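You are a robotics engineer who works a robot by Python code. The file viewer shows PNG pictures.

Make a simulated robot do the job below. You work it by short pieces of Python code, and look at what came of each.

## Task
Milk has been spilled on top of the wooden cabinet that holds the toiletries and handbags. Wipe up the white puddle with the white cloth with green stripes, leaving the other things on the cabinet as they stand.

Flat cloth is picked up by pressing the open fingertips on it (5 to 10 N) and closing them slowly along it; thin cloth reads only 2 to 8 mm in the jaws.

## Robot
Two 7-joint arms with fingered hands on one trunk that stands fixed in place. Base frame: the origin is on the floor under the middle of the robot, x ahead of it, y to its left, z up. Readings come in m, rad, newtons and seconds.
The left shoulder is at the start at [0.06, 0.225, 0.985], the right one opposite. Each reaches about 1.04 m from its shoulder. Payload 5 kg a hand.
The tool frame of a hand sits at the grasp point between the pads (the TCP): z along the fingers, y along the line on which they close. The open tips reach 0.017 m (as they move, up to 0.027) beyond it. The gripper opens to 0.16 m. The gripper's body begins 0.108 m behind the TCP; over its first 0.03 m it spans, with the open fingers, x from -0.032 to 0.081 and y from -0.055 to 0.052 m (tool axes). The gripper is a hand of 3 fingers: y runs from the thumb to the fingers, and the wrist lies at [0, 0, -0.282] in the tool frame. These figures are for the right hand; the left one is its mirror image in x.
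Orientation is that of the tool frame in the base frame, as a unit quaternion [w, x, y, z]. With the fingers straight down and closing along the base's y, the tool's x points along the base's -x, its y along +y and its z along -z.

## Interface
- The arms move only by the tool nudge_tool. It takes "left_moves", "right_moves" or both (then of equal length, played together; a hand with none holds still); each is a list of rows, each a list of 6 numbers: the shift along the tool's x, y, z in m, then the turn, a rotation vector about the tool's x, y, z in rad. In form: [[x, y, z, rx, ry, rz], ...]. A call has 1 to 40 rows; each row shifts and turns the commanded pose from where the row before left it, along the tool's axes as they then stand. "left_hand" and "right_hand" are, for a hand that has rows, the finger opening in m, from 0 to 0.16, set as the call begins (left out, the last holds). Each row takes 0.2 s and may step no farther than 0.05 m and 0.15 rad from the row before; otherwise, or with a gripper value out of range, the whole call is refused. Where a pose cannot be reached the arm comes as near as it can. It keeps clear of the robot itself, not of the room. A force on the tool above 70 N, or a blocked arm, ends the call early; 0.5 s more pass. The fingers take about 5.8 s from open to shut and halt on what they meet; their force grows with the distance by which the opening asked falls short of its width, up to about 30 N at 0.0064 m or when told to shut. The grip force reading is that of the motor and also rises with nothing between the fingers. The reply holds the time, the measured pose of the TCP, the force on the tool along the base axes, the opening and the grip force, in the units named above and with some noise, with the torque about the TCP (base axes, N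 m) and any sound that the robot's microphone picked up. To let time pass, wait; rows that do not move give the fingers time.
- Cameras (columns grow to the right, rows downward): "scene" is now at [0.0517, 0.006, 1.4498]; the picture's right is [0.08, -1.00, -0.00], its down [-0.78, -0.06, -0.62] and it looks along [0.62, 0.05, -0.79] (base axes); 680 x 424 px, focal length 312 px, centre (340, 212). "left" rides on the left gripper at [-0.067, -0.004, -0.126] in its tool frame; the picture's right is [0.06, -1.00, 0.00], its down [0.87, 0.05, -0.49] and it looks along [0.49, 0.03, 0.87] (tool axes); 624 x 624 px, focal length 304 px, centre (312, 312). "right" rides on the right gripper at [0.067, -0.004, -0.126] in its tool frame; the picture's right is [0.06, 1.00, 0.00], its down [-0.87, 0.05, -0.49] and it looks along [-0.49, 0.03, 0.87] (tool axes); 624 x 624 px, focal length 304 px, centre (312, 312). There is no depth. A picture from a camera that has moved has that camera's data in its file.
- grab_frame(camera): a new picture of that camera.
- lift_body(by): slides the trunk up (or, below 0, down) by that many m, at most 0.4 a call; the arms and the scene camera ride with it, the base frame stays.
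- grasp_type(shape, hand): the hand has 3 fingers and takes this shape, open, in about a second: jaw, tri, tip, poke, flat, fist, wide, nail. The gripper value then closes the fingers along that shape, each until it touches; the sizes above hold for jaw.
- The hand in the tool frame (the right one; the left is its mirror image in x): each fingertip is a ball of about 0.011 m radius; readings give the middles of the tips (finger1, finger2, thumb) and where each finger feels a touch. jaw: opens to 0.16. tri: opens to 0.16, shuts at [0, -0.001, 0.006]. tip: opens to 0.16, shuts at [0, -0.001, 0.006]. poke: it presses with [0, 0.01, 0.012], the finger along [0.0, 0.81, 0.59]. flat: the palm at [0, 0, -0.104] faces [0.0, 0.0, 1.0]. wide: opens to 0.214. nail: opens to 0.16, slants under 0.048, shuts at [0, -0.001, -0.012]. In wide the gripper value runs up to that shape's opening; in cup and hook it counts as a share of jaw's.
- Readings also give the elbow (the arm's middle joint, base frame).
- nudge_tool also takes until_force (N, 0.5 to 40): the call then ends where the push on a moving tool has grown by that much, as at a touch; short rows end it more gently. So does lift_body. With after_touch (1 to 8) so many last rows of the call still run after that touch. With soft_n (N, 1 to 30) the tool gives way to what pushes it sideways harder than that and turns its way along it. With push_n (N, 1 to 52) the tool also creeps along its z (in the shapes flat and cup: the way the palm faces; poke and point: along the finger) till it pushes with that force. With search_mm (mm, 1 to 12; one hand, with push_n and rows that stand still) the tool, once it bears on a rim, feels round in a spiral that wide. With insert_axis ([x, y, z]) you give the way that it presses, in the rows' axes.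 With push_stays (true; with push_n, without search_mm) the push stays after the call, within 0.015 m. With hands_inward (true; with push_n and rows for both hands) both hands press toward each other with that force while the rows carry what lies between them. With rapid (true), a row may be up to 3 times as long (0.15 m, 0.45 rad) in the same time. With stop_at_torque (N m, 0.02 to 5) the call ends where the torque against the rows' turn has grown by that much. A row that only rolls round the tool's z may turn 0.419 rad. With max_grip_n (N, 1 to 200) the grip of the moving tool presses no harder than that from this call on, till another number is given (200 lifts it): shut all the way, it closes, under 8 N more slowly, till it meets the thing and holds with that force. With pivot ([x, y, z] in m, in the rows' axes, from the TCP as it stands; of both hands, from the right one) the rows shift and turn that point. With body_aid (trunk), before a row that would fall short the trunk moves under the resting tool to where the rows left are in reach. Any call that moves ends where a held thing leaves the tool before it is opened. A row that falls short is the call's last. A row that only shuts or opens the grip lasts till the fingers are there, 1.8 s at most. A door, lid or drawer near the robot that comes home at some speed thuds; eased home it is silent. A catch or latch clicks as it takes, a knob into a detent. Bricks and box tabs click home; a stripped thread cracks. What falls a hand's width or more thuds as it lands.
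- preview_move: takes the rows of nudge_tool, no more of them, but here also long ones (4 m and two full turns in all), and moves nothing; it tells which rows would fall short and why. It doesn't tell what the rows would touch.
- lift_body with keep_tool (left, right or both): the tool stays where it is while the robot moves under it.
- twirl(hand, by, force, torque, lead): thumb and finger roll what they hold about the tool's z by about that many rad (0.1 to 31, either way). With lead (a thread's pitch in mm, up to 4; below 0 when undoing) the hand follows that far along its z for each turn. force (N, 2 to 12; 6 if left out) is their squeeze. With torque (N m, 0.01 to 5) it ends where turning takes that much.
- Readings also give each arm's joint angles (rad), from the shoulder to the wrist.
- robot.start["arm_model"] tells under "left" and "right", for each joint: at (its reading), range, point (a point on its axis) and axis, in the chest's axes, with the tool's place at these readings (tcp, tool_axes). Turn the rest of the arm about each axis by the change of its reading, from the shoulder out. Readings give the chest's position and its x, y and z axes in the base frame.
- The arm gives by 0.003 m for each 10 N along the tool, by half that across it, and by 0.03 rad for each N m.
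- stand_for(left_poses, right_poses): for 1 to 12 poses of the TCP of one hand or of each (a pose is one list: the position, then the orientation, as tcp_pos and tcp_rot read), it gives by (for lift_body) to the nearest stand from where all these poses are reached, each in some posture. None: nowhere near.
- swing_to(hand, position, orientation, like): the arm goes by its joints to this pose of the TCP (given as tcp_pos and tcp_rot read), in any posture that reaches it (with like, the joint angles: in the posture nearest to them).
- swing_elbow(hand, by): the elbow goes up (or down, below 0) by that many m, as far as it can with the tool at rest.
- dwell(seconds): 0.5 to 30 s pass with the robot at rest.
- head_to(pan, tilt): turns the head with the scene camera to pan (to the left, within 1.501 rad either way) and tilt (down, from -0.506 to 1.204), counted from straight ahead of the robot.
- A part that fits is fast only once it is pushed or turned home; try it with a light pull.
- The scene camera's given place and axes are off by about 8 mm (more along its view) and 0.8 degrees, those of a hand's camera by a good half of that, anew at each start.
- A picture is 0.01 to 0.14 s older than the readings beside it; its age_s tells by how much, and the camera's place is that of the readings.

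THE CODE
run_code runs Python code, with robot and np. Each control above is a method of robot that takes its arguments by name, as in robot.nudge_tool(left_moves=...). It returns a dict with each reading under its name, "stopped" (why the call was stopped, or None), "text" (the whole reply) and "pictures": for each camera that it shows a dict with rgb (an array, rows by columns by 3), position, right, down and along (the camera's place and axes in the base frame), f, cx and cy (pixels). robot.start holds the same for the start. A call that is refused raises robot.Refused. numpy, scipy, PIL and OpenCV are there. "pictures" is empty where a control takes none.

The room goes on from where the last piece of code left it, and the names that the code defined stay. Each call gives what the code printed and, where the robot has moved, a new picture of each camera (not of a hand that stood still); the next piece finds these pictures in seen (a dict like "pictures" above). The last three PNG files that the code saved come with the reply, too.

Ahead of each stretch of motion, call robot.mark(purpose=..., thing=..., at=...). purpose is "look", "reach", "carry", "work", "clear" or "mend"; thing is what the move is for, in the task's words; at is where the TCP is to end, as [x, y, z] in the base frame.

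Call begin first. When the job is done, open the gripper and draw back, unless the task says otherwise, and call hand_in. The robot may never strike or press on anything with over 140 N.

Request:
begin()

```text
The code runs in /workdir/runs/start0.
t: 0.0
left_tcp_pos: [0.5697, 0.2282, 0.944]
left_tcp_rot: [0.0, 0.0, 1.0, 0.0]
left_contact_force: [-0.3, -0.3, 0.0]
left_torque: [0.0, 0.01, -0.03]
left_grip_width: 0.1599
left_gripper_force: 0.2
left_shape: jaw
left_fingertips: [[-0.0153, 0.0913, 0.0062], [0.0146, 0.0905, 0.0055], [-0.0001, -0.0916, 0.0046]]
left_joint angles: [-0.267, 0.382, -0.15, 1.679, -0.703, 1.358, 1.456]
left_elbow: [0.2388, 0.3055, 1.338]
right_tcp_pos: [0.6727, -0.2991, 0.8594]
right_tcp_rot: [-0.001, 0.0, 1.0, 0.0]
right_contact_force: [0.7, -0.6, 0.5]
right_torque: [0.0, 0.0, -0.01]
right_grip_width: 0.1599
right_gripper_force: 0.0
right_shape: jaw
right_fingertips: [[0.0154, 0.0904, 0.0071], [-0.0152, 0.09, 0.0073], [0.0005, -0.092, 0.0046]]
right_joint angles: [0.007, 0.665, -0.033, 1.36, -0.74, 1.333, -1.82]
right_elbow: [0.339, -0.3292, 1.2598]
trunk travel left (down, up): [-0.373, 0.217]
chest position: [-0.0, -0.0003, 0.9848]
chest axes: [[1.0, 0.0002, -0.0001], [-0.0002, 1.0, 0.0002], [0.0001, -0.0002, 1.0]]
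head pan, tilt: [0.077, 0.906]
at 0 s; pictures: scene, right, left
```

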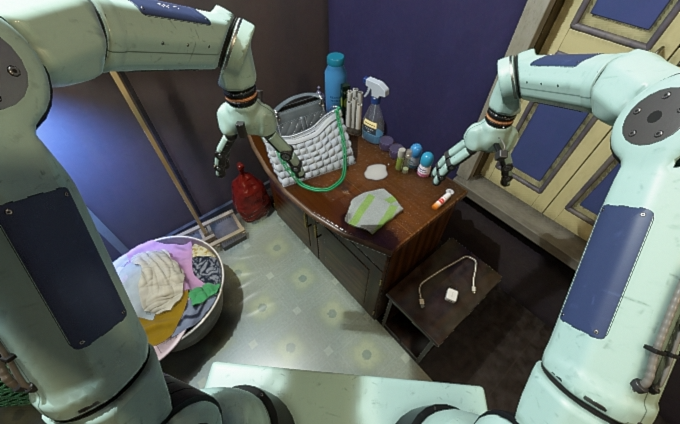

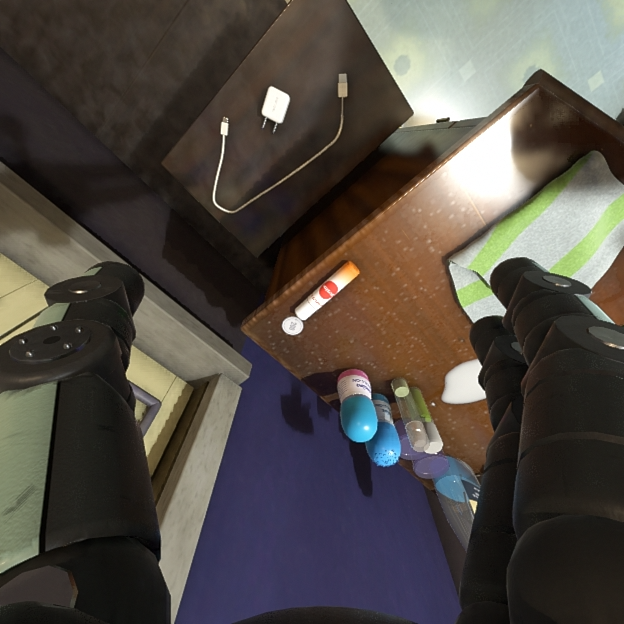

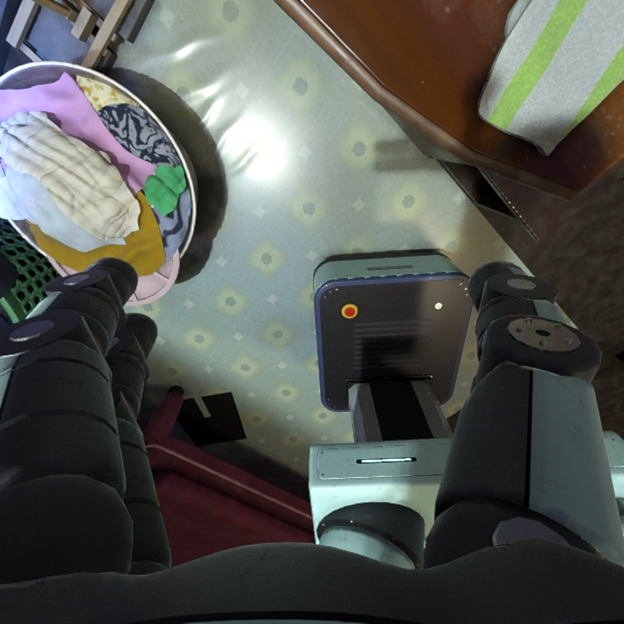

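```python
from PIL import Image
import cv2
P=robot.start['pictures']
for k,v in P.items():
    print(k,{a:(np.round(b,4) if a!='rgb' else b.shape) for a,b in v.items()})
print(robot.start['arm_model'])
def crop(p,box,s,name):
    im=Image.fromarray(p['rgb']).crop(box); im=im.resize((im.width*s,im.height*s),Image.BICUBIC); im.save(name)
crop(P['scene'],(290,110,480,270),6,'a.png')
crop(P['right'],(230,50,624,520),3,'b.png')
crop(P['left'],(400,0,624,220),4,'c.png')
```

```text
scene {'position': array([0.0517, 0.006 , 1.4498]), 'right': array([ 7.71e-02, -9.97e-01, -2.00e-04]), 'down': array([-0.7844, -0.0606, -0.6173]), 'along': array([ 0.6155,  0.0478, -0.7867]), 'f': np.float64(311.9), 'cx': np.float64(340.0), 'cy': np.float64(212.0), 'age_s': np.float64(0.08), 'rgb': (424, 680, 3)}
right {'position': array([ 0.6055, -0.3025,  0.9846]), 'right': array([-6.000e-02,  9.982e-01, -7.000e-04]), 'down': array([0.8692, 0.0526, 0.4917]), 'along': array([ 0.4909,  0.0289, -0.8708]), 'f': np.float64(304.2), 'cx': np.float64(312.0), 'cy': np.float64(312.0), 'age_s': np.float64(0.1), 'rgb': (624, 624, 3)}
left {'position': array([0.6374, 0.2243, 1.0713]), 'right': array([-6.160e-02, -9.981e-01, -2.000e-04]), 'down': array([-0.8702,  0.0536,  0.4898]), 'along': array([-0.4889,  0.0303, -0.8718]), 'f': np.float64(304.2), 'cx': np.float64(312.0), 'cy': np.float64(312.0), 'age_s': np.float64(0.095), 'rgb': (624, 624, 3)}
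{'left': {'at': [-0.26651, 0.38223, -0.14957, 1.67883, -0.70372, 1.35769, 1.45508], 'range': [[-2.25147, 2.25147], [-1.46608, 2.05949], [-2.56563, 2.56563], [0.03491, 2.56563], [-2.86234, 2.86234], [-2.86234, 2.86234], [-3.00197, 3.00197]], 'point': [[0.0599, 0.1664, -0.1604], [0.0599, 0.225, 0.0], [0.1032, 0.2523, 0.1091], [0.2403, 0.3073, 0.3515], [0.3576, 0.2879, 0.339], [0.5691, 0.2298, 0.2408], [0.5691, 0.2298, 0.1708]], 'axis': [[-0.0001, 0.3431, 0.9393], [0.2634, 0.9061, -0.3309], [-0.3596, -0.2261, -0.9053], [0.127, 0.9493, -0.2875], [-0.8802, 0.2415, 0.4086], [-0.1002, 0.8603, 0.5], [-0.0001, 0.0003, 1.0]], 'slides': [False, False, False, False, False, False, False], 'tcp': [0.5691, 0.2298, -0.0409], 'tool_axes': [[-1.0, -0.0001, -0.0001], [-0.0001, 1.0, -0.0002], [0.0001, -0.0003, -1.0]]}, 'right': {'at': [0.00698, 0.6648, -0.03403, 1.36014, -0.74072, 1.33413, -1.81985], 'range': [[-2.25147, 2.25147], [-1.46608, 2.05949], [-2.56563, 2.56563], [0.03491, 2.56563], [-2.86234, 2.86234], [-2.86234, 2.86234], [-3.00197, 3.00197]], 'point': [[0.0599, -0.1661, -0.1603], [0.0599, -0.2246, 0.0001], [0.1342, -0.2576, 0.0891], [0.3382, -0.3278, 0.2735], [0.4568, -0.3269, 0.2583], [0.6725, -0.2997, 0.1562], [0.6726, -0.2997, 0.0862]], 'axis': [[0.0001, 0.3427, -0.9395], [0.0069, 0.9394, 0.3427], [0.6167, -0.2738, 0.7381], [0.0337, 0.9459, 0.3227], [0.898, 0.1131, -0.4252], [0.2144, 0.8388, -0.5005], [0.001, -0.0007, -1.0]], 'slides': [False, False, False, False, False, False, False], 'tcp': [0.6728, -0.2999, -0.1256], 'tool_axes': [[-1.0, 0.0005, -0.001], [0.0005, 1.0, -0.0007], [0.001, -0.0007, -1.0]]}}
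at 0 s; pictures: a.png, b.png, c.png
```

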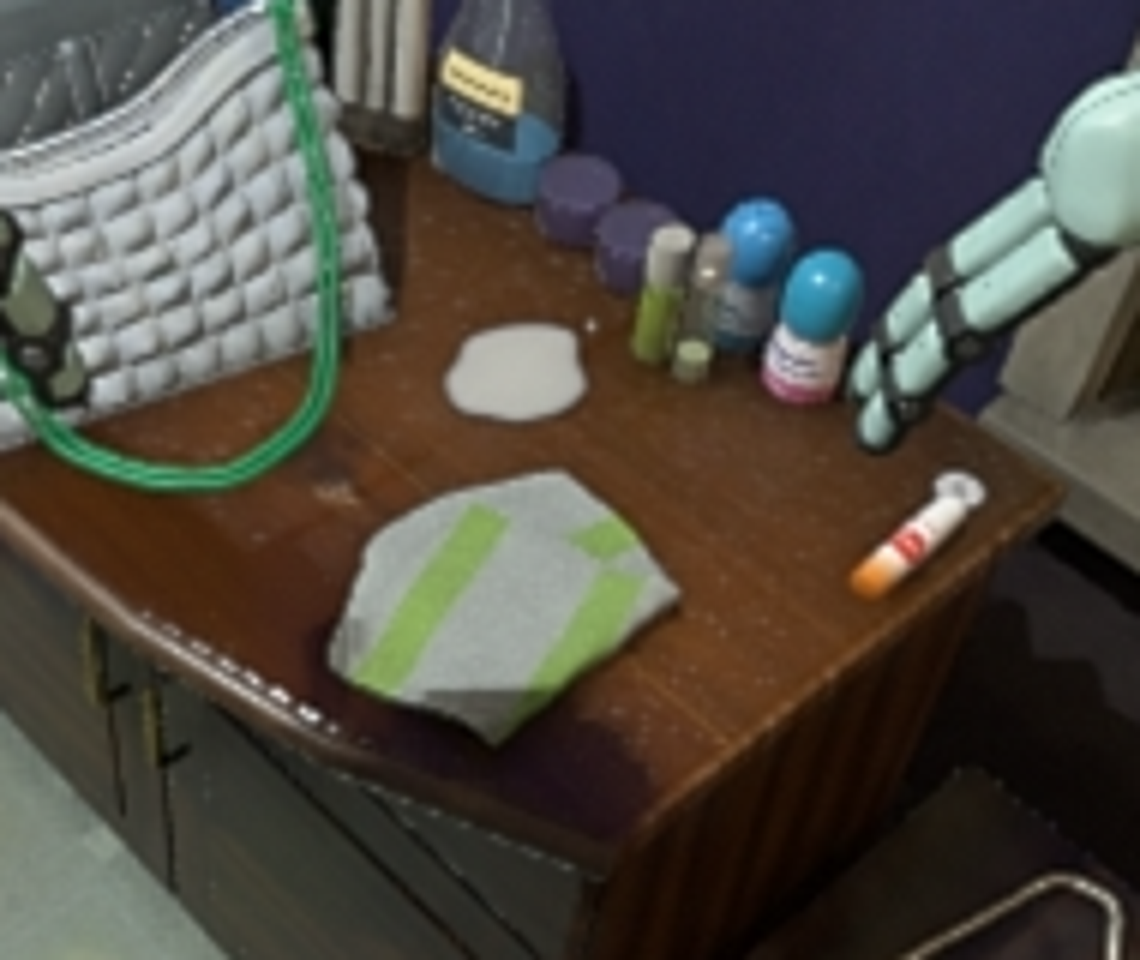

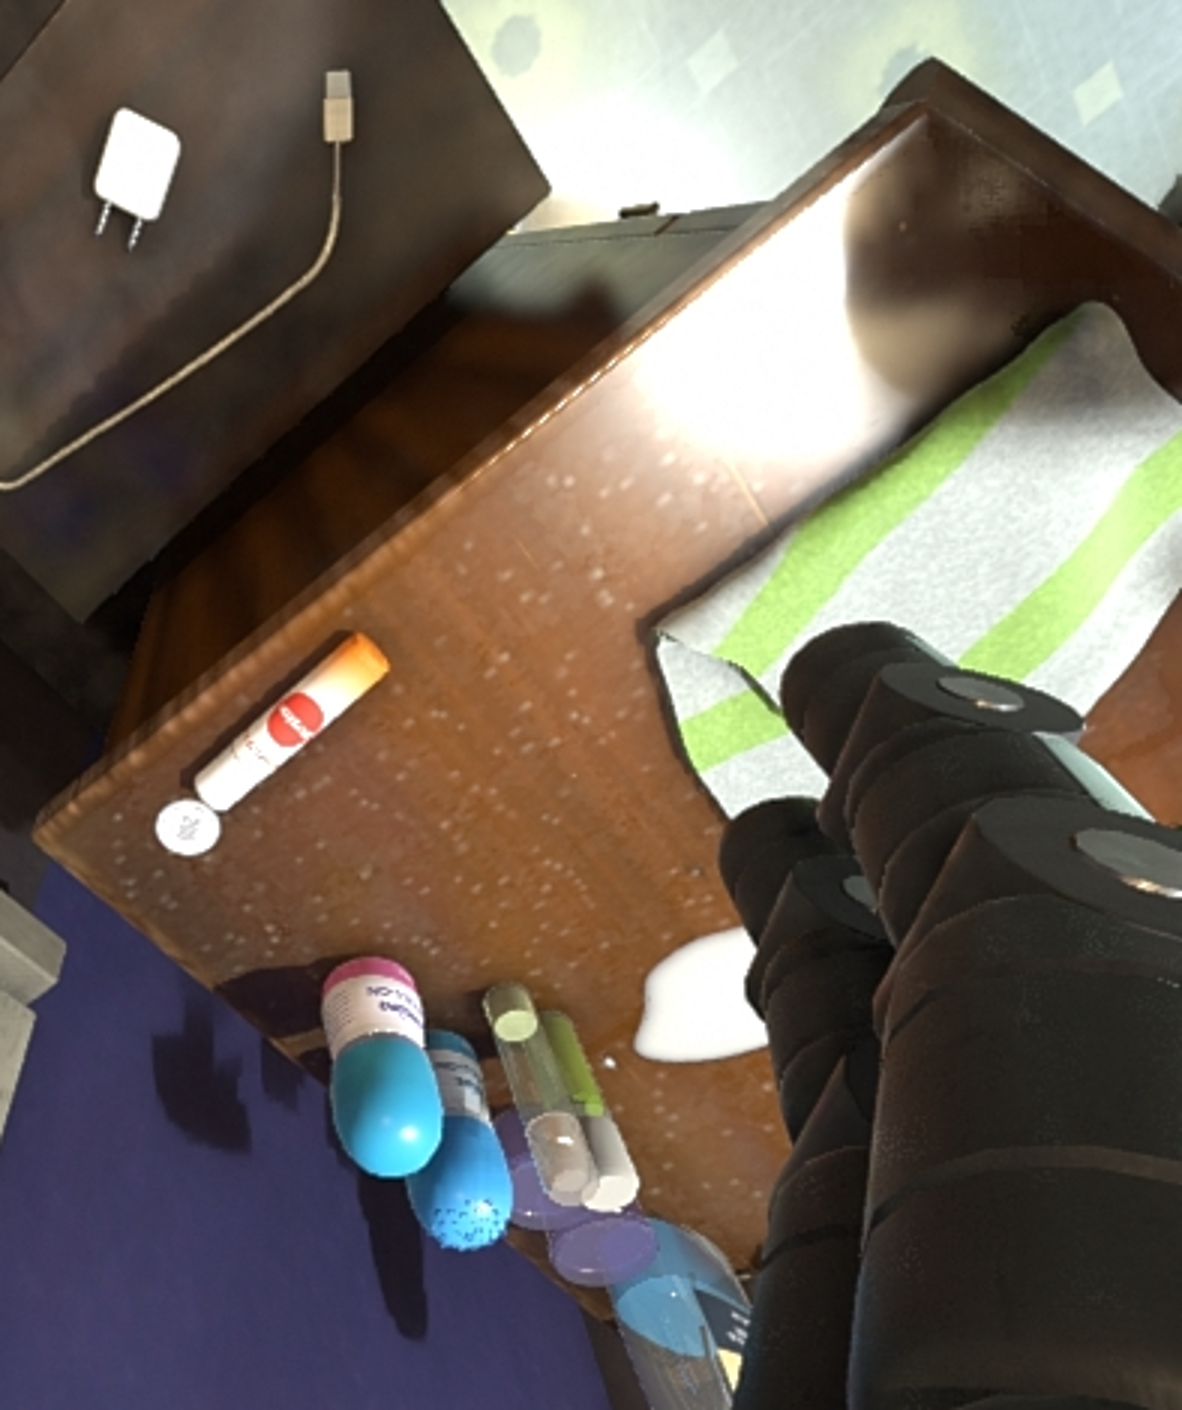

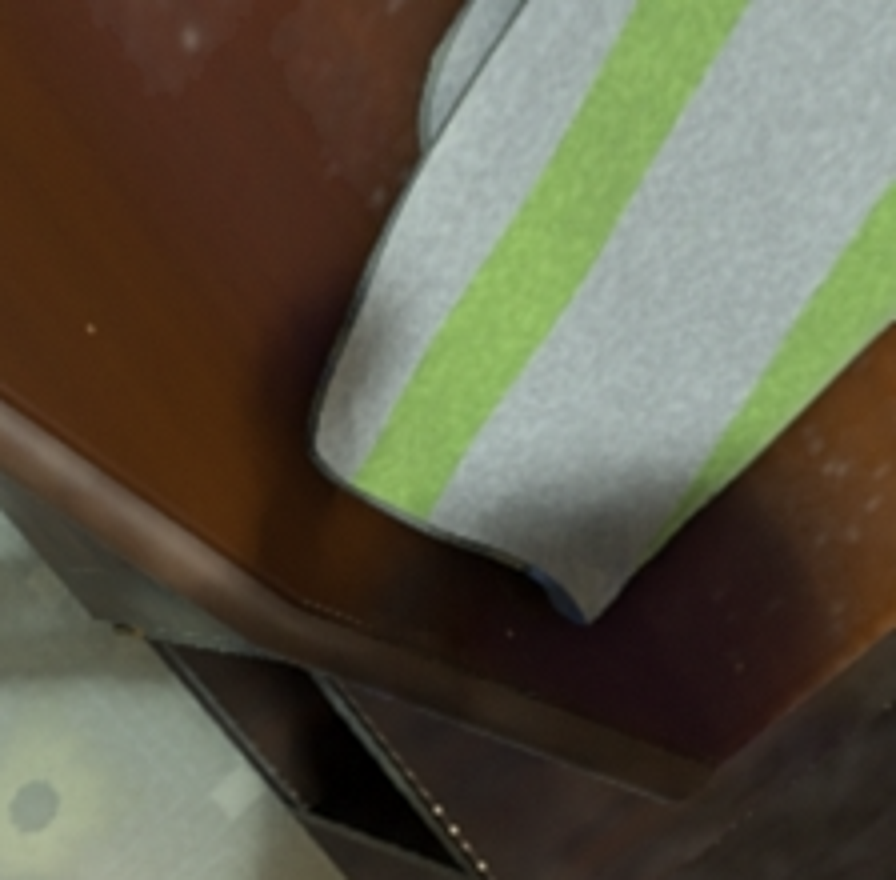

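```python
def ray(p,u,v):
    d=np.array(p['along'])+np.array(p['right'])*(u-p['cx'])/p['f']+np.array(p['down'])*(v-p['cy'])/p['f']
    return np.array(p['position']),d/np.linalg.norm(d)
def tri(rs):
    A=np.zeros((3,3));b=np.zeros(3)
    for o,d in rs:
        M=np.eye(3)-np.outer(d,d);A+=M;b+=M@o
    x=np.linalg.solve(A,b)
    return x,[np.linalg.norm(np.cross(x-o,d)) for o,d in rs]
def onz(p,u,v,z):
    o,d=ray(p,u,v);return o+d*(z-o[2])/d[2]
def proj(p,X):
    d=np.array(X)-p['position'];z=d@p['along']
    return np.stack([p['cx']+p['f']*(d@p['right'])/z,p['cy']+p['f']*(d@p['down'])/z],-1)
S=lambda u,v:ray(P['scene'],290+u/6,110+v/6)
R_=lambda u,v:ray(P['right'],230+u/3,50+v/3)
L=lambda u,v:ray(P['left'],400+u/4,v/4)
for n,rs in dict(cr=[S(680,597),R_(657,632)],cn=[S(495,745),R_(1100,303),L(588,622)],cn2=[R_(1100,303),L(588,622)],drop=[S(590,323),R_(609,1062)],cap=[S(960,487),R_(187,826)],corner=[S(1065,490),R_(35,832)],cl=[S(330,665),L(315,455)],g1=[S(352,681),L(356,484)],g2=[S(398,699),L(432,520)],g3=[S(645,578),R_(718,655)],g4=[S(615,515),R_(700,772)],corner2=[S(603,878),R_(932,60),L(678,802)]).items():
    x,e=tri(rs);print(n,x.round(4),np.round(e,4))
def ortho(p,z,name,x0=0.35,x1=1.0,y0=-0.42,y1=0.23,s=1500):
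    xs=np.arange(x1,x0,-1/s);ys=np.arange(y1,y0,-1/s)
    X,Y=np.meshgrid(xs,ys,indexing='ij');uv=proj(p,np.stack([X,Y,np.full_like(X,z)],-1)).astype(np.float32)-0.5
    im=cv2.remap(np.ascontiguousarray(p['rgb']),uv[...,0],uv[...,1],cv2.INTER_CUBIC)
    ov=im.copy()
    for x in np.arange(np.ceil(x0/.05)*.05,x1,.05):
        r=int((x1-x)*s);cv2.line(ov,(0,r),(im.shape[1],r),(255,255,0),1);cv2.putText(im,'%.2f'%x,(2,r-2),0,.5,(255,255,0),1);cv2.putText(ov,'%.2f'%x,(2,r-2),0,.5,(255,255,0),1)
    for y in np.arange(np.ceil(y0/.05)*.05,y1,.05):
        c=int((y1-y)*s);cv2.line(ov,(c,0),(c,im.shape[0]),(255,255,0),1);cv2.putText(im,'%.2f'%y,(c+2,14),0,.5,(255,255,0),1);cv2.putText(ov,'%.2f'%y,(c+2,14),0,.5,(255,255,0),1)
    Image.fromarray(cv2.addWeighted(im,.7,ov,.3,0)).save(name)
```

```text
cr [ 0.7074 -0.1471  0.6567] [0.0081 0.0081]
cn [ 0.5981 -0.0487  0.6673] [0.0098 0.0065 0.0079]
cn2 [ 0.6023 -0.0468  0.6748] [0.0037 0.0037]
drop [ 0.9247 -0.1061  0.6559] [0.0091 0.0091]
cap [ 0.8203 -0.3199  0.6328] [0.0063 0.0063]
corner [ 0.8526 -0.397   0.5978] [0.0049 0.0049]
cl [0.6503 0.0322 0.6459] [0.0053 0.0053]
g1 [0.6418 0.0192 0.6454] [0.0062 0.0062]
g2 [ 0.6313 -0.0054  0.6462] [0.0059 0.0059]
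g3 [ 0.7112 -0.1272  0.6668] [0.0081 0.0081]
g4 [ 0.7628 -0.1142  0.6593] [0.0083 0.0083]
corner2 [ 0.5394 -0.1085  0.6427] [0.0095 0.0049 0.0099]
at 0 s; pictures: none, as the robot has not moved
```

```python
ortho(P['scene'],0.645,'a.png');ortho(P['right'],0.645,'b.png');ortho(P['left'],0.645,'c.png')
```

```text
at 0 s; pictures: a.png, b.png, c.png
```

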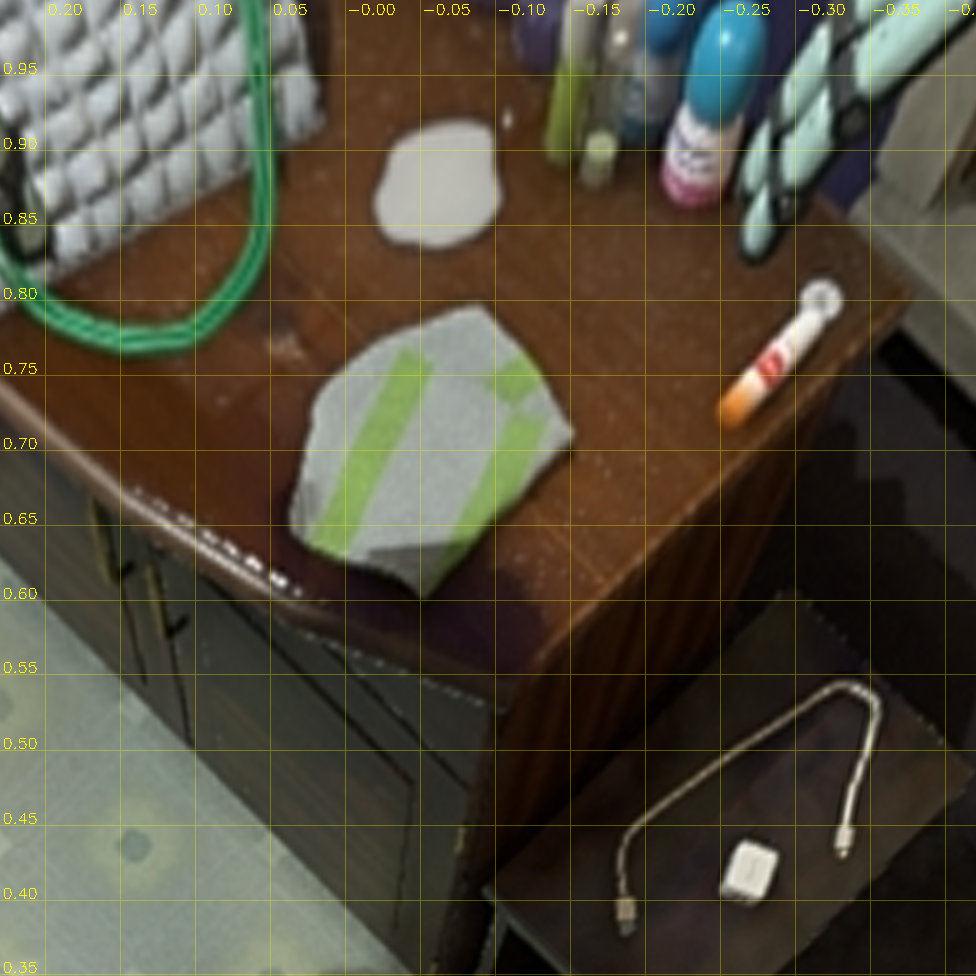

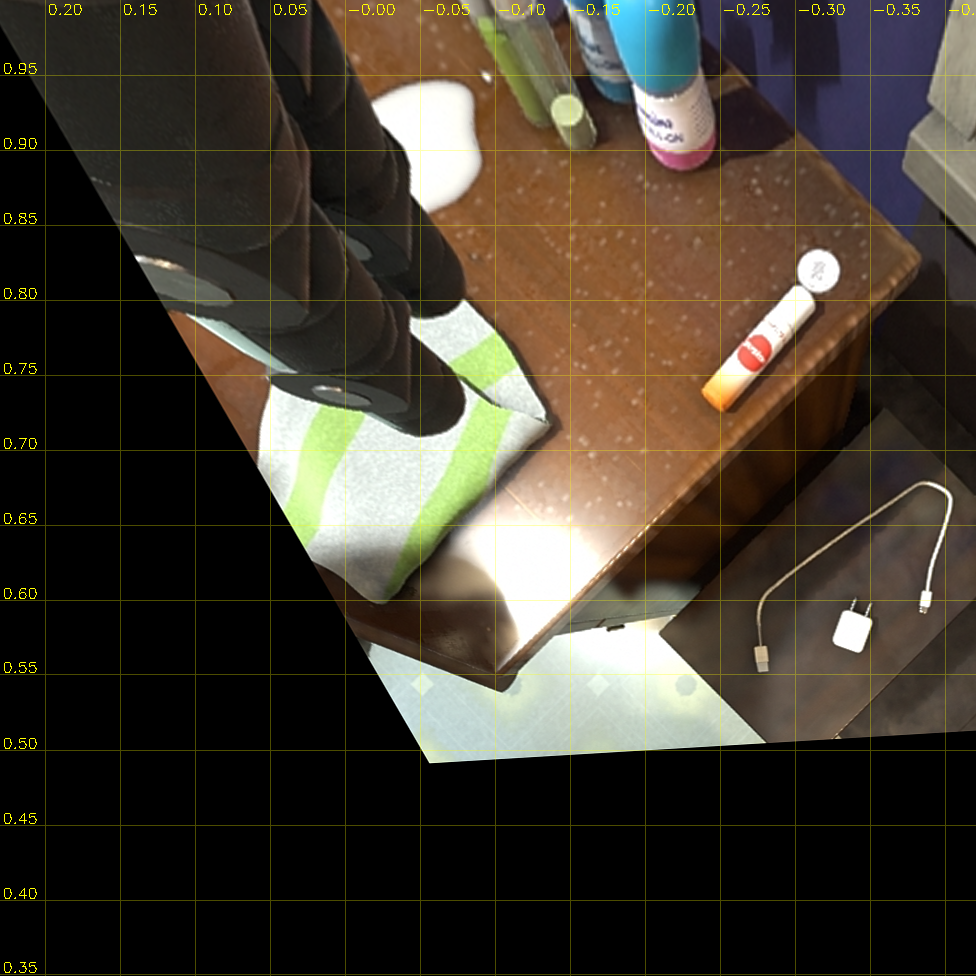

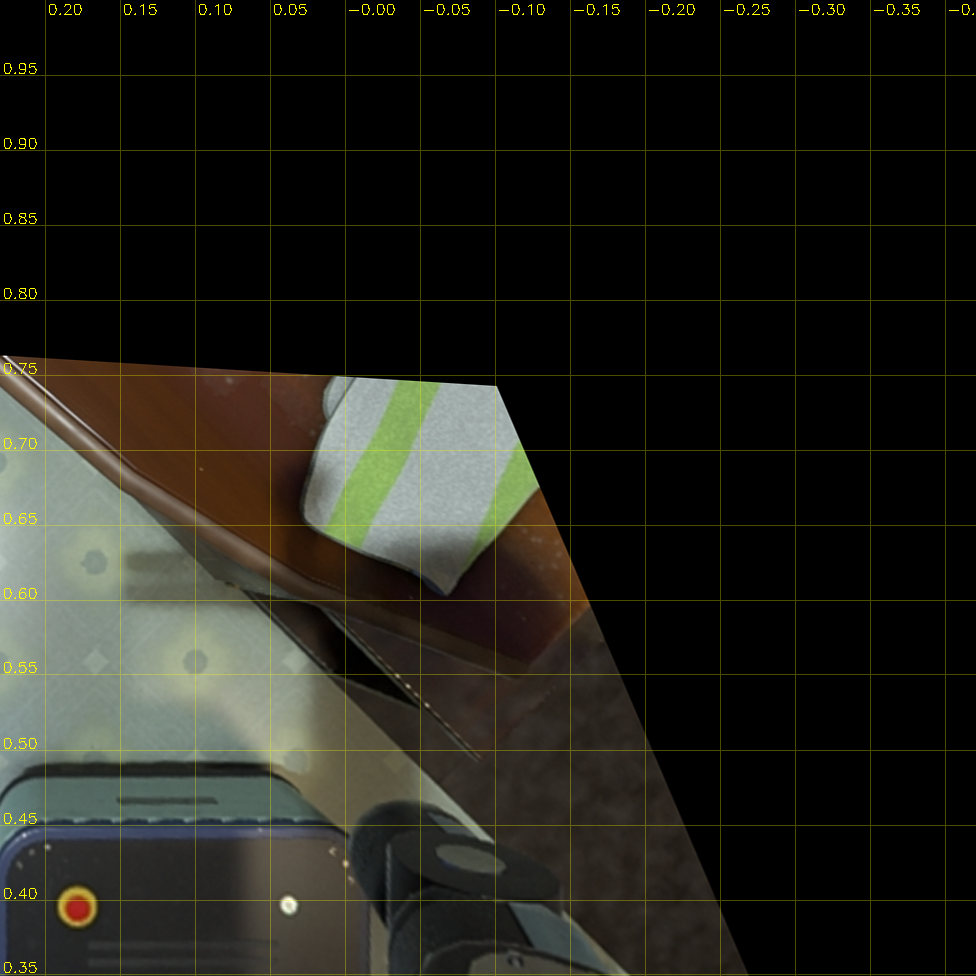

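```python
from scipy.spatial.transform import Rotation as Rot, Slerp
def q2R(q): return Rot.from_quat([q[1],q[2],q[3],q[0]])
def R2q(R): x,y,z,w=R.as_quat(); return [w,x,y,z]
DOWN=q2R([0,0,1,0])
def ori(yaw,tilt,roll=0): return Rot.from_euler('z',yaw,degrees=True)*Rot.from_euler('x',roll,degrees=True)*Rot.from_euler('y',-tilt,degrees=True)*DOWN
def rows_from(poses):
    out=[]
    for (p0,R0),(p1,R1) in zip(poses[:-1],poses[1:]):
        out.append([float(a) for a in np.r_[R0.inv().apply(np.array(p1)-np.array(p0)),(R0.inv()*R1).as_rotvec()]])
    return out
def seg(p0,R0,p1,R1,n,ease=True,via=None):
    sl=Slerp([0,1],Rot.concatenate([R0,R1]));p0=np.array(p0,float);p1=np.array(p1,float);out=[]
    for i in range(1,n+1):
        t=i/n
        if ease:t=t*t*(3-2*t)
        p=p0+(p1-p0)*t if via is None else (1-t)**2*p0+2*t*(1-t)*np.array(via)+t*t*p1
        out.append((p,sl(min(t,1))))
    return out
last=robot.start
def cur(): return np.array(last['left_tcp_pos']),q2R(last['left_tcp_rot'])
print(ori(-15,40).as_matrix().round(2))
p0,R0=cur()
for tilt in (30,35,38,42):
  for tgt,yaw in (([0.92,-0.06,0.675],-12),([0.93,-0.09,0.675],-18)):
    poses=[(p0,R0),([0.713,-0.052,0.68],ori(-26,0)),(tgt,ori(yaw,tilt))]
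    r=robot.preview_move(left_moves=rows_from(poses));print(tilt,tgt,r['text'])
ortho(P['right'],0.66,'b.png');ortho(P['left'],0.67,'c.png')
for n,(a,b) in dict(green_top=((672,236),(612,1190)),clear_top=((714,245),(570,1185)),bluetop=((828,265),(390,1140)),jar1=((640,222),(545,1195)),jar2=((582,178),(603,1250))).items():
    print(n,tri([S(*a),R_(*b)]))
```

```text
[[-0.74  0.26  0.62]
 [ 0.2   0.97 -0.17]
 [-0.64  0.   -0.77]]
30 [0.92, -0.06, 0.675] left hand would fall short: row 2 (row 2: the arm is stretched; short by 0.021 m and 0.052 rad; no clear posture reaches the last pose from here; it does with the tool turned by [-0.105, -0.506, 0.0] rad about the base axes; with body_aid the robot looks for a place from which the rows are in reach)
left fingertips at the last pose, as now bent (base frame): [[0.954, 0.027, 0.678], [0.929, 0.032, 0.663], [0.903, -0.149, 0.671]]
30 [0.93, -0.09, 0.675] left hand would fall short: row 2 (row 2: the arm is stretched; short by 0.064 m and 0.157 rad; no clear posture reaches the last pose from here; it does with the tool turned by [-0.157, -0.506, 0.0] rad about the base axes; with body_aid the robot looks for a place from which the rows are in reach)
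left fingertips at the last pose, as now bent (base frame): [[0.973, -0.007, 0.678], [0.948, 0.001, 0.663], [0.904, -0.177, 0.671]]
35 [0.92, -0.06, 0.675] every row is in reach
left fingertips at the last pose, as now bent (base frame): [[0.954, 0.027, 0.679], [0.93, 0.032, 0.662], [0.903, -0.149, 0.671]]
35 [0.93, -0.09, 0.675] left hand would fall short: row 2 (row 2: the arm is stretched; short by 0.018 m and 0.052 rad; no clear posture reaches the last pose from here; it does with the tool turned by [-0.157, -0.506, 0.0] rad about the base axes; with body_aid the robot looks for a place from which the rows are in reach)
left fingertips at the last pose, as now bent (base frame): [[0.973, -0.007, 0.679], [0.949, 0.001, 0.662], [0.904, -0.177, 0.671]]
38 [0.92, -0.06, 0.675] every row is in reach
left fingertips at the last pose, as now bent (base frame): [[0.954, 0.027, 0.68], [0.931, 0.032, 0.662], [0.904, -0.149, 0.672]]
38 [0.93, -0.09, 0.675] every row is in reach
left fingertips at the last pose, as now bent (base frame): [[0.972, -0.007, 0.68], [0.95, 0.0, 0.662], [0.904, -0.177, 0.672]]
42 [0.92, -0.06, 0.675] every row is in reach
left fingertips at the last pose, as now bent (base frame): [[0.953, 0.027, 0.681], [0.932, 0.032, 0.661], [0.904, -0.149, 0.672]]
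42 [0.93, -0.09, 0.675] every row is in reach
left fingertips at the last pose, as now bent (base frame): [[0.972, -0.007, 0.681], [0.951, 0.0, 0.661], [0.904, -0.177, 0.672]]
green_top (array([ 0.90002117, -0.1424426 ,  0.74788448]), [np.float64(0.008556169502252615), np.float64(0.008556169502252188)])
clear_top (array([ 0.88663019, -0.16436901,  0.75549205]), [np.float64(0.009553485154258927), np.float64(0.009553485154258846)])
bluetop (array([ 0.8865674 , -0.23006811,  0.74194041]), [np.float64(0.007019289108443079), np.float64(0.007019289108443314)])
jar1 (array([ 0.97805028, -0.13501935,  0.69220822]), [np.float64(0.008648549101265009), np.float64(0.008648549101264908)])
jar2 (array([ 1.01147255, -0.09953878,  0.69711372]), [np.float64(0.008543537447126421), np.float64(0.008543537447126371)])
at 0 s; pictures: scene, b.png, c.png
```

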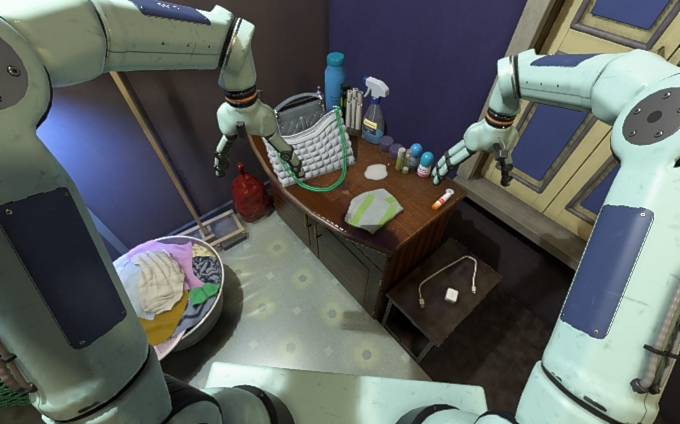

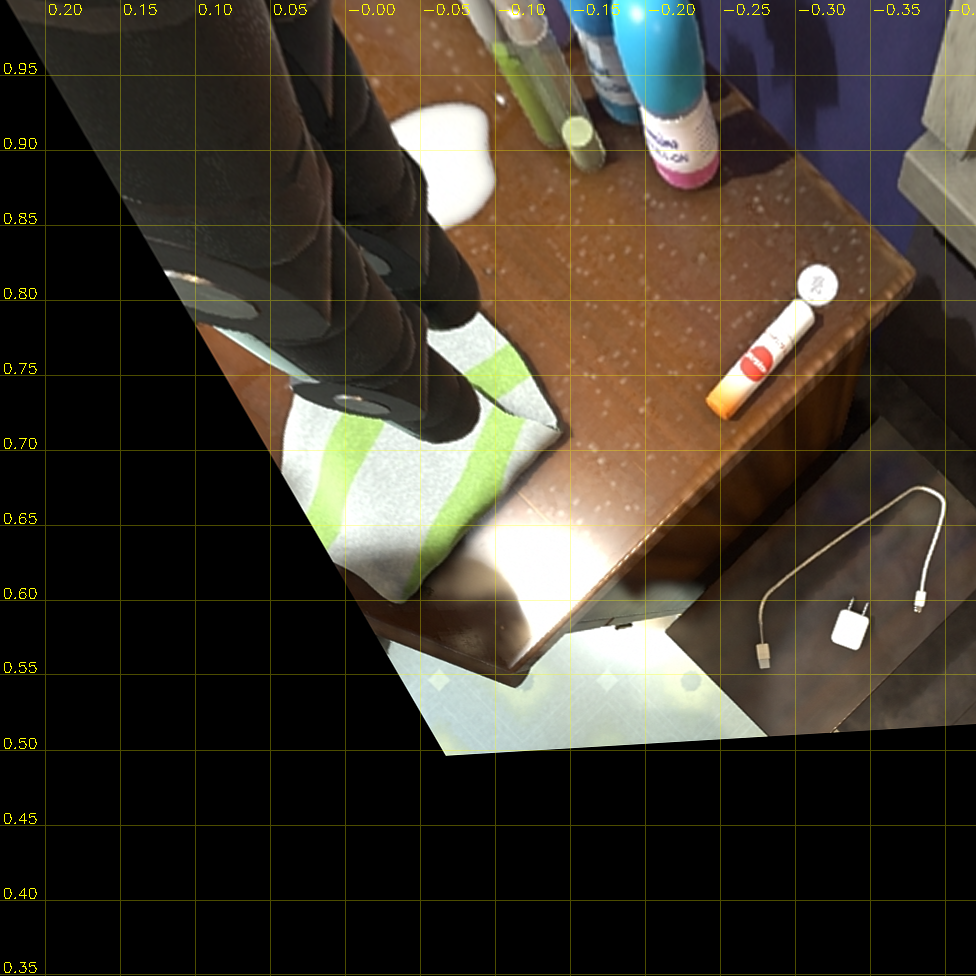

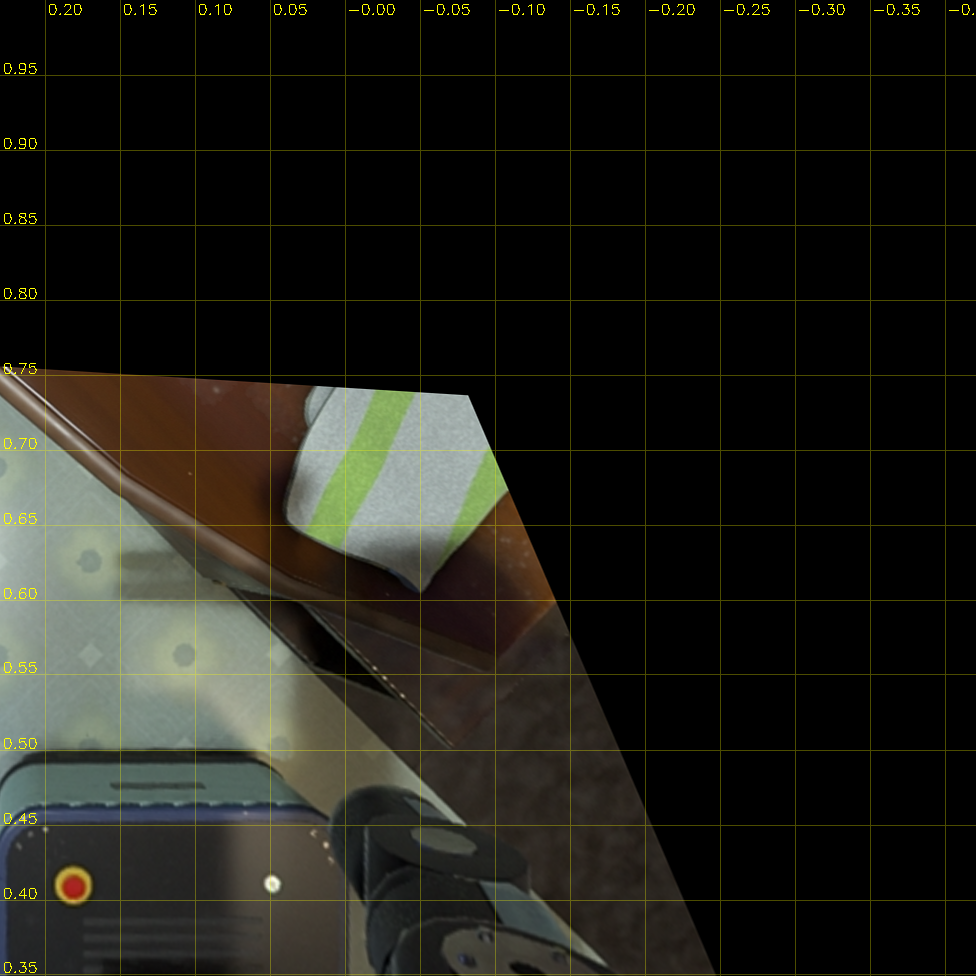

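```python
def show(r):
    print(r['text'])
G=np.array([0.712,-0.050,0.765])
p0,R0=cur()
path=[(p0,R0)]+seg(p0,R0,G,ori(-27,0),16,via=[0.70,-0.04,0.91])
rows=rows_from(path);print(max(np.linalg.norm(r[:3]) for r in rows))
robot.mark(purpose='reach',thing='white cloth with green stripes',at=G.tolist())
last=robot.nudge_tool(left_moves=rows,left_hand=0.09);show(last)
```

```text
0.0387837986905121
t: 3.8
left_tcp_pos: [0.7119, -0.0497, 0.7658]
left_tcp_rot: [0.0, 0.233, 0.973, -0.002]
left_contact_force: [0.6, 0.5, -0.4]
left_torque: [0.0, -0.03, 0.0]
left_grip_width: 0.0897
left_gripper_force: 0.1
left_shape: jaw
left_fingertips: [[-0.0146, 0.0559, 0.0069], [0.0146, 0.0546, 0.0077], [-0.0001, -0.057, 0.0047]]
left_joint angles: [-0.415, 1.189, -0.03, 0.925, -0.712, 1.405, 1.244]
left_elbow: [0.4148, 0.1163, 1.1466]
right_tcp_pos: [0.6729, -0.2994, 0.8591]
right_tcp_rot: [-0.001, 0.0, 1.0, 0.0]
right_contact_force: [0.5, 0.7, -0.4]
right_torque: [-0.02, -0.03, 0.02]
right_grip_width: 0.1599
right_gripper_force: 0.0
right_shape: jaw
right_fingertips: [[0.0154, 0.0904, 0.0071], [-0.0152, 0.09, 0.0073], [0.0005, -0.092, 0.0046]]
right_joint angles: [0.007, 0.665, -0.033, 1.36, -0.74, 1.335, -1.82]
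right_elbow: [0.3399, -0.3273, 1.2574]
left joints allow a turn about the tool's z of: [4.363, -2.618]
trunk travel left (down, up): [-0.373, 0.217]
chest position: [-0.0, -0.0005, 0.9848]
chest axes: [[1.0, 0.0, -0.0002], [0.0, 1.0, 0.0004], [0.0002, -0.0004, 1.0]]
head pan, tilt: [0.077, 0.906]
at 4 s; pictures: scene, left
```

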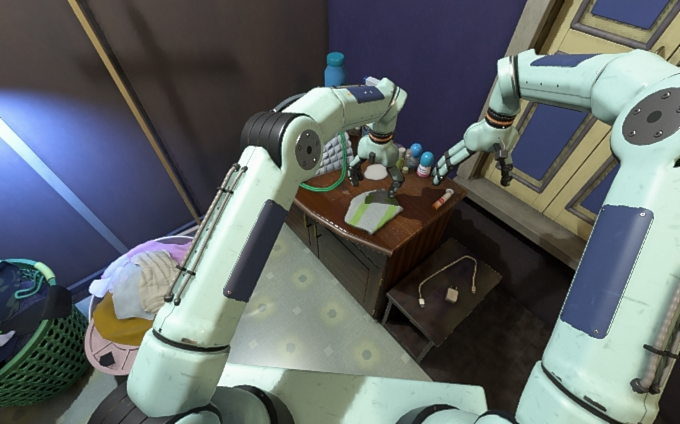

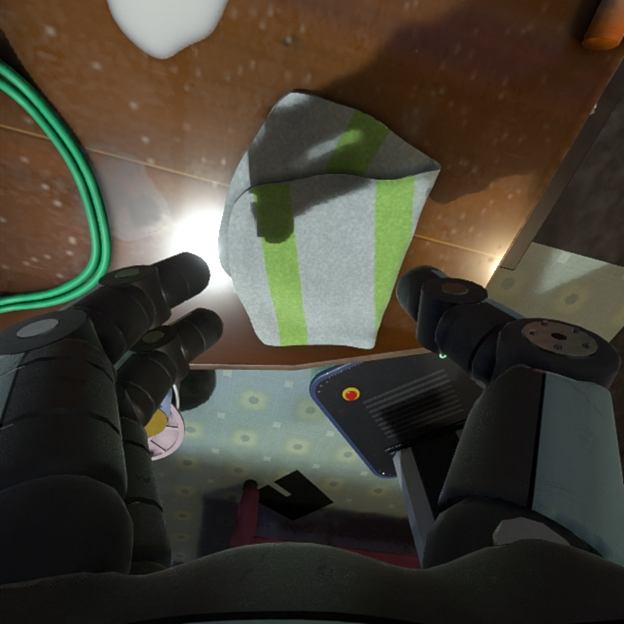

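```python
L1=seen['left']
for n,rs in dict(cr=[ray(L1,440,167),R_(657,632)],cn=[ray(L1,374,348),R_(1100,303),L(588,622)],g3=[ray(L1,415,176),R_(718,655)],g4=[ray(L1,358,110),R_(700,772)],g5=[ray(L1,389,128),R_(678,722)],g1=[ray(L1,280,346),L(356,484)],g2=[ray(L1,308,345),L(432,520)],mark=[ray(L1,289,41),R_(695,872)]).items():
    x,e=tri(rs);print(n,x.round(4),np.round(e,4))
ortho(L1,0.665,'a.png',x0=0.55,x1=0.95,y0=-0.25,y1=0.15,s=2400)
im=L1['rgb'].copy()
for t in last['left_fingertips']:
    X=np.array([0.712,-0.05,0.67])+ori(-27,0).apply([t[0],t[1],0]);cv2.circle(im,tuple(proj(L1,X).astype(int).tolist()),13,(255,0,0),1)
Image.fromarray(im).crop((150,50,500,400)).resize((1050,1050),Image.BICUBIC).save('b.png')
```

```text
cr [ 0.7126 -0.1493  0.6695] [0.003 0.003]
cn [ 0.6029 -0.0491  0.6729] [0.0036 0.0054 0.0031]
g3 [ 0.7173 -0.1304  0.6788] [0.0039 0.0039]
g4 [ 0.7683 -0.1163  0.6702] [0.003 0.003]
g5 [ 0.7495 -0.1294  0.6663] [0.0034 0.0034]
g1 [0.6446 0.0224 0.664 ] [0.0003 0.0003]
g2 [ 0.634  -0.0007  0.6657] [0.0008 0.0008]
mark [ 0.8189 -0.0986  0.6631] [0.0017 0.0017]
at 4 s; pictures: a.png, b.png
```

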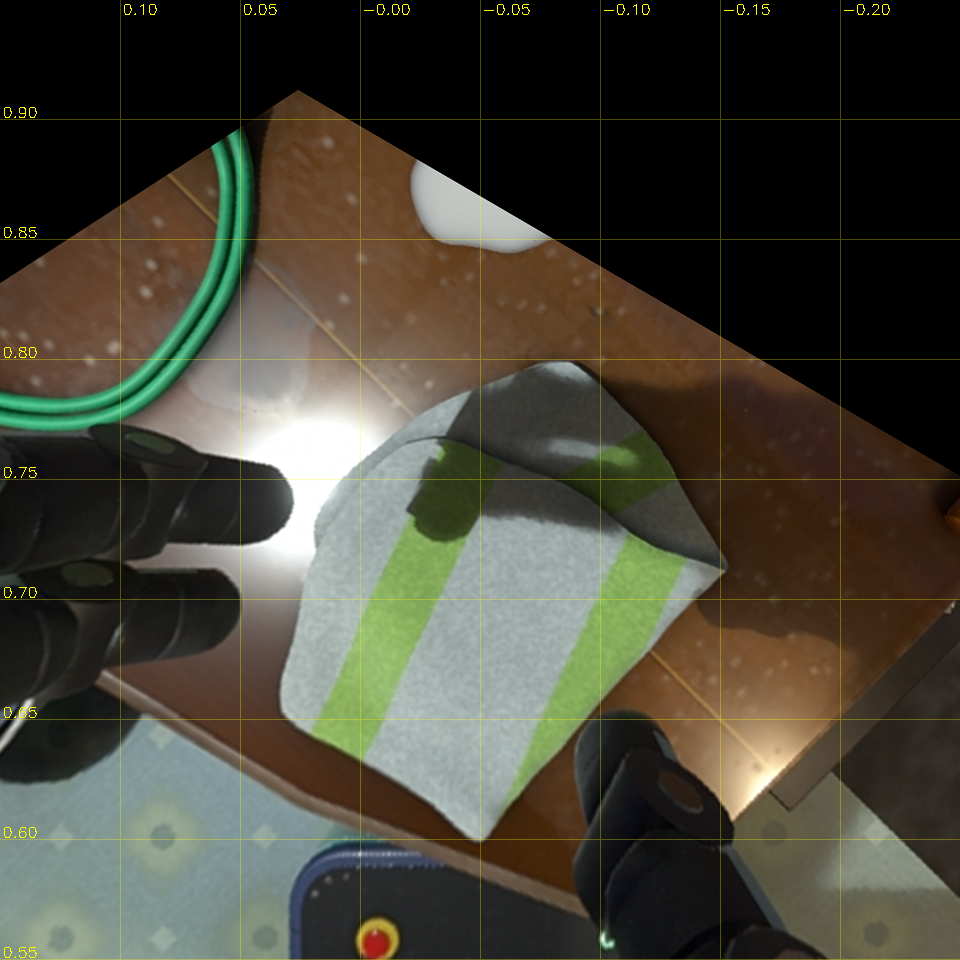

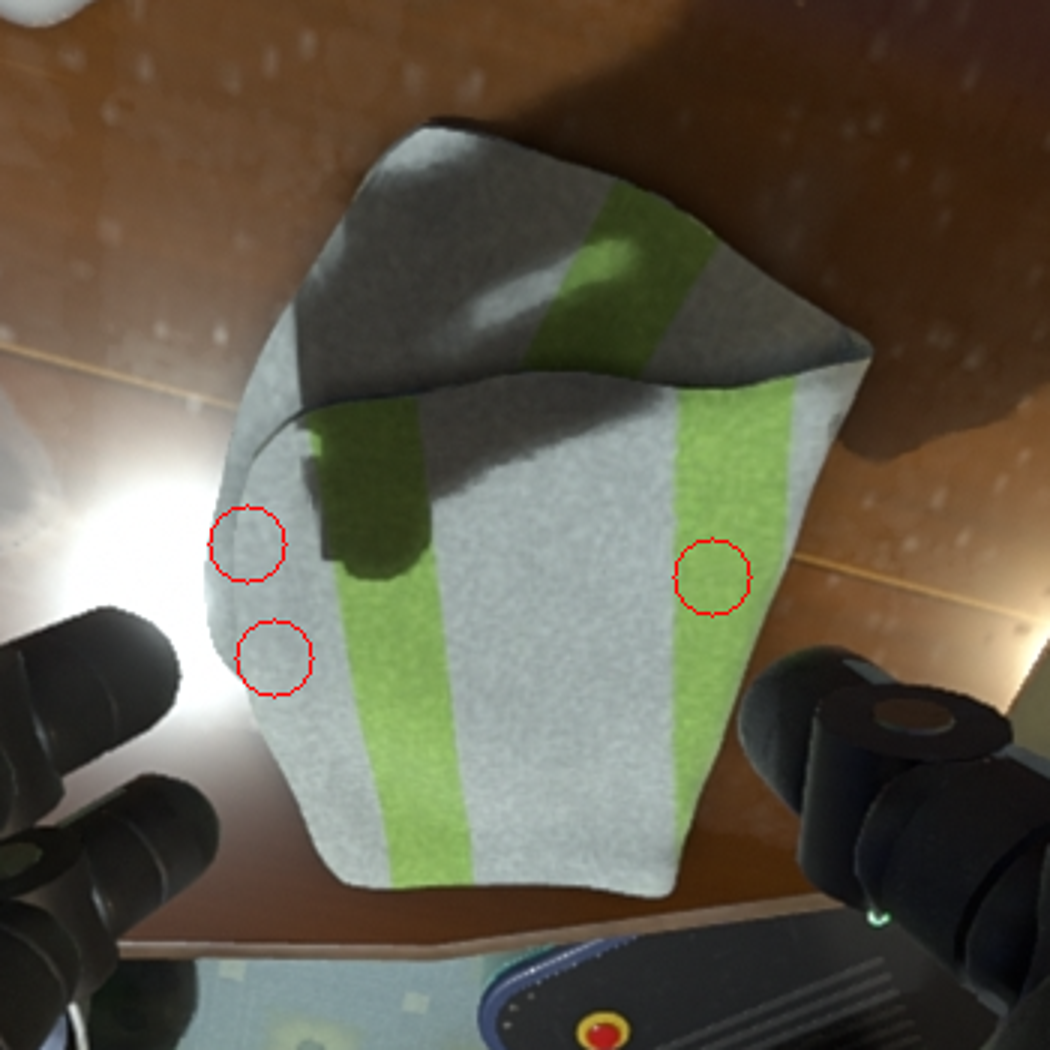

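```python
def show(r):
    print('\n'.join(l for l in r['text'].split('\n') if not l.startswith(('right_','chest','head','trunk'))))
G=np.array([0.712,-0.058,0.677]);RG=ori(-30,0)
robot.mark(purpose='reach',thing='white cloth with green stripes',at=G.tolist())
p0,R0=cur()
last=robot.nudge_tool(left_moves=rows_from([(p0,R0)]+seg(p0,R0,[0.712,-0.058,0.698],RG,5)),left_hand=0.08)
last=robot.nudge_tool(left_moves=[[0,0,0.003,0,0,0]]*12,until_force=4);show(last)
```

```text
t: 7.2
left_tcp_pos: [0.7123, -0.0566, 0.6846]
left_tcp_rot: [0.001, 0.26, 0.966, 0.003]
left_contact_force: [-0.4, 0.7, 3.2]
left_torque: [0.07, 0.04, 0.0]
left_grip_width: 0.0796
left_gripper_force: 0.1
left_shape: jaw
left_fingertips: [[-0.0147, 0.0495, 0.0058], [0.0154, 0.0505, 0.0057], [0.0003, -0.0519, 0.005]]
left_joint angles: [-0.379, 1.3, -0.002, 0.925, -0.726, 1.271, 1.274]
left_elbow: [0.4276, 0.1116, 1.0988]
left joints allow a turn about the tool's z of: [4.363, -2.443]
stopped in row 7 (left hand): the force on the tool changed by as much as was asked; the commanded pose now lies on the row's line, as far along as the tool got
at 7 s; pictures: scene, left
```

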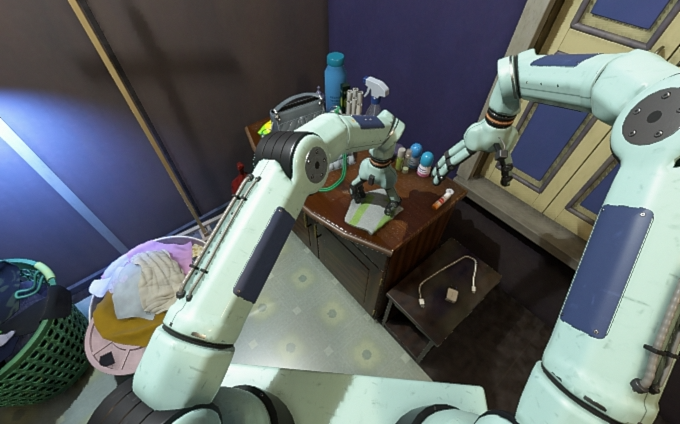

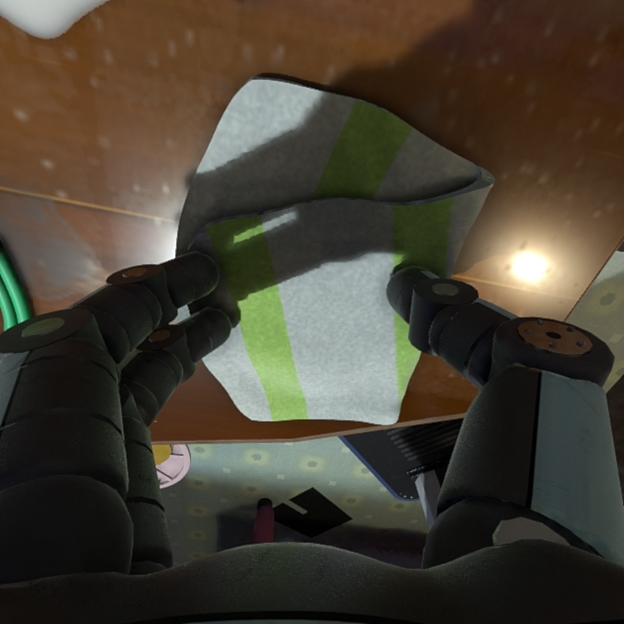

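```python
Z=[0,0,0,0,0,0]
robot.mark(purpose='reach',thing='white cloth with green stripes',at=[0.712,-0.057,0.682])
last=robot.nudge_tool(left_moves=[Z]*3,push_n=7);show(last)
last=robot.nudge_tool(left_moves=[Z]*16,left_hand=0.0,push_n=7);show(last)
rp=robot.grab_frame(camera='right')['pictures']['right'];crop(rp,(324,100,624,500),3,'a.png')
```

```text
t: 8.4
left_tcp_pos: [0.7137, -0.0564, 0.6842]
left_tcp_rot: [0.001, 0.259, 0.966, 0.004]
left_contact_force: [-1.4, 1.5, 5.0]
left_mean force: [-0.83, 0.89, 5.17]
left_torque: [0.19, -0.08, 0.02]
left_grip_width: 0.0797
left_gripper_force: 0.1
left_shape: jaw
left_fingertips: [[-0.015, 0.05, 0.0073], [0.0155, 0.0498, 0.0069], [-0.0007, -0.0511, 0.0039]]
left_joint angles: [-0.379, 1.302, -0.003, 0.925, -0.726, 1.267, 1.278]
left_elbow: [0.4286, 0.1084, 1.1036]
left joints allow a turn about the tool's z of: [4.363, -2.443]
t: 15.3
left_tcp_pos: [0.7134, -0.0565, 0.6824]
left_tcp_rot: [0.003, 0.259, 0.966, 0.003]
left_contact_force: [0.7, 1.9, 7.5]
left_mean force: [0.28, 1.15, 6.58]
left_torque: [0.03, -0.01, 0.01]
left_grip_width: 0.011
left_gripper_force: 30.5
left_shape: jaw
left_fingertips: [[-0.0156, 0.0152, 0.0068], [0.0164, 0.0145, 0.0065], [0.0006, -0.0132, 0.0027]]
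left_joint angles: [-0.377, 1.3, -0.002, 0.932, -0.723, 1.26, 1.278]
left_elbow: [0.4297, 0.1105, 1.1001]
left joints allow a turn about the tool's z of: [4.363, -2.443]
at 15 s; pictures: scene, left, a.png
```

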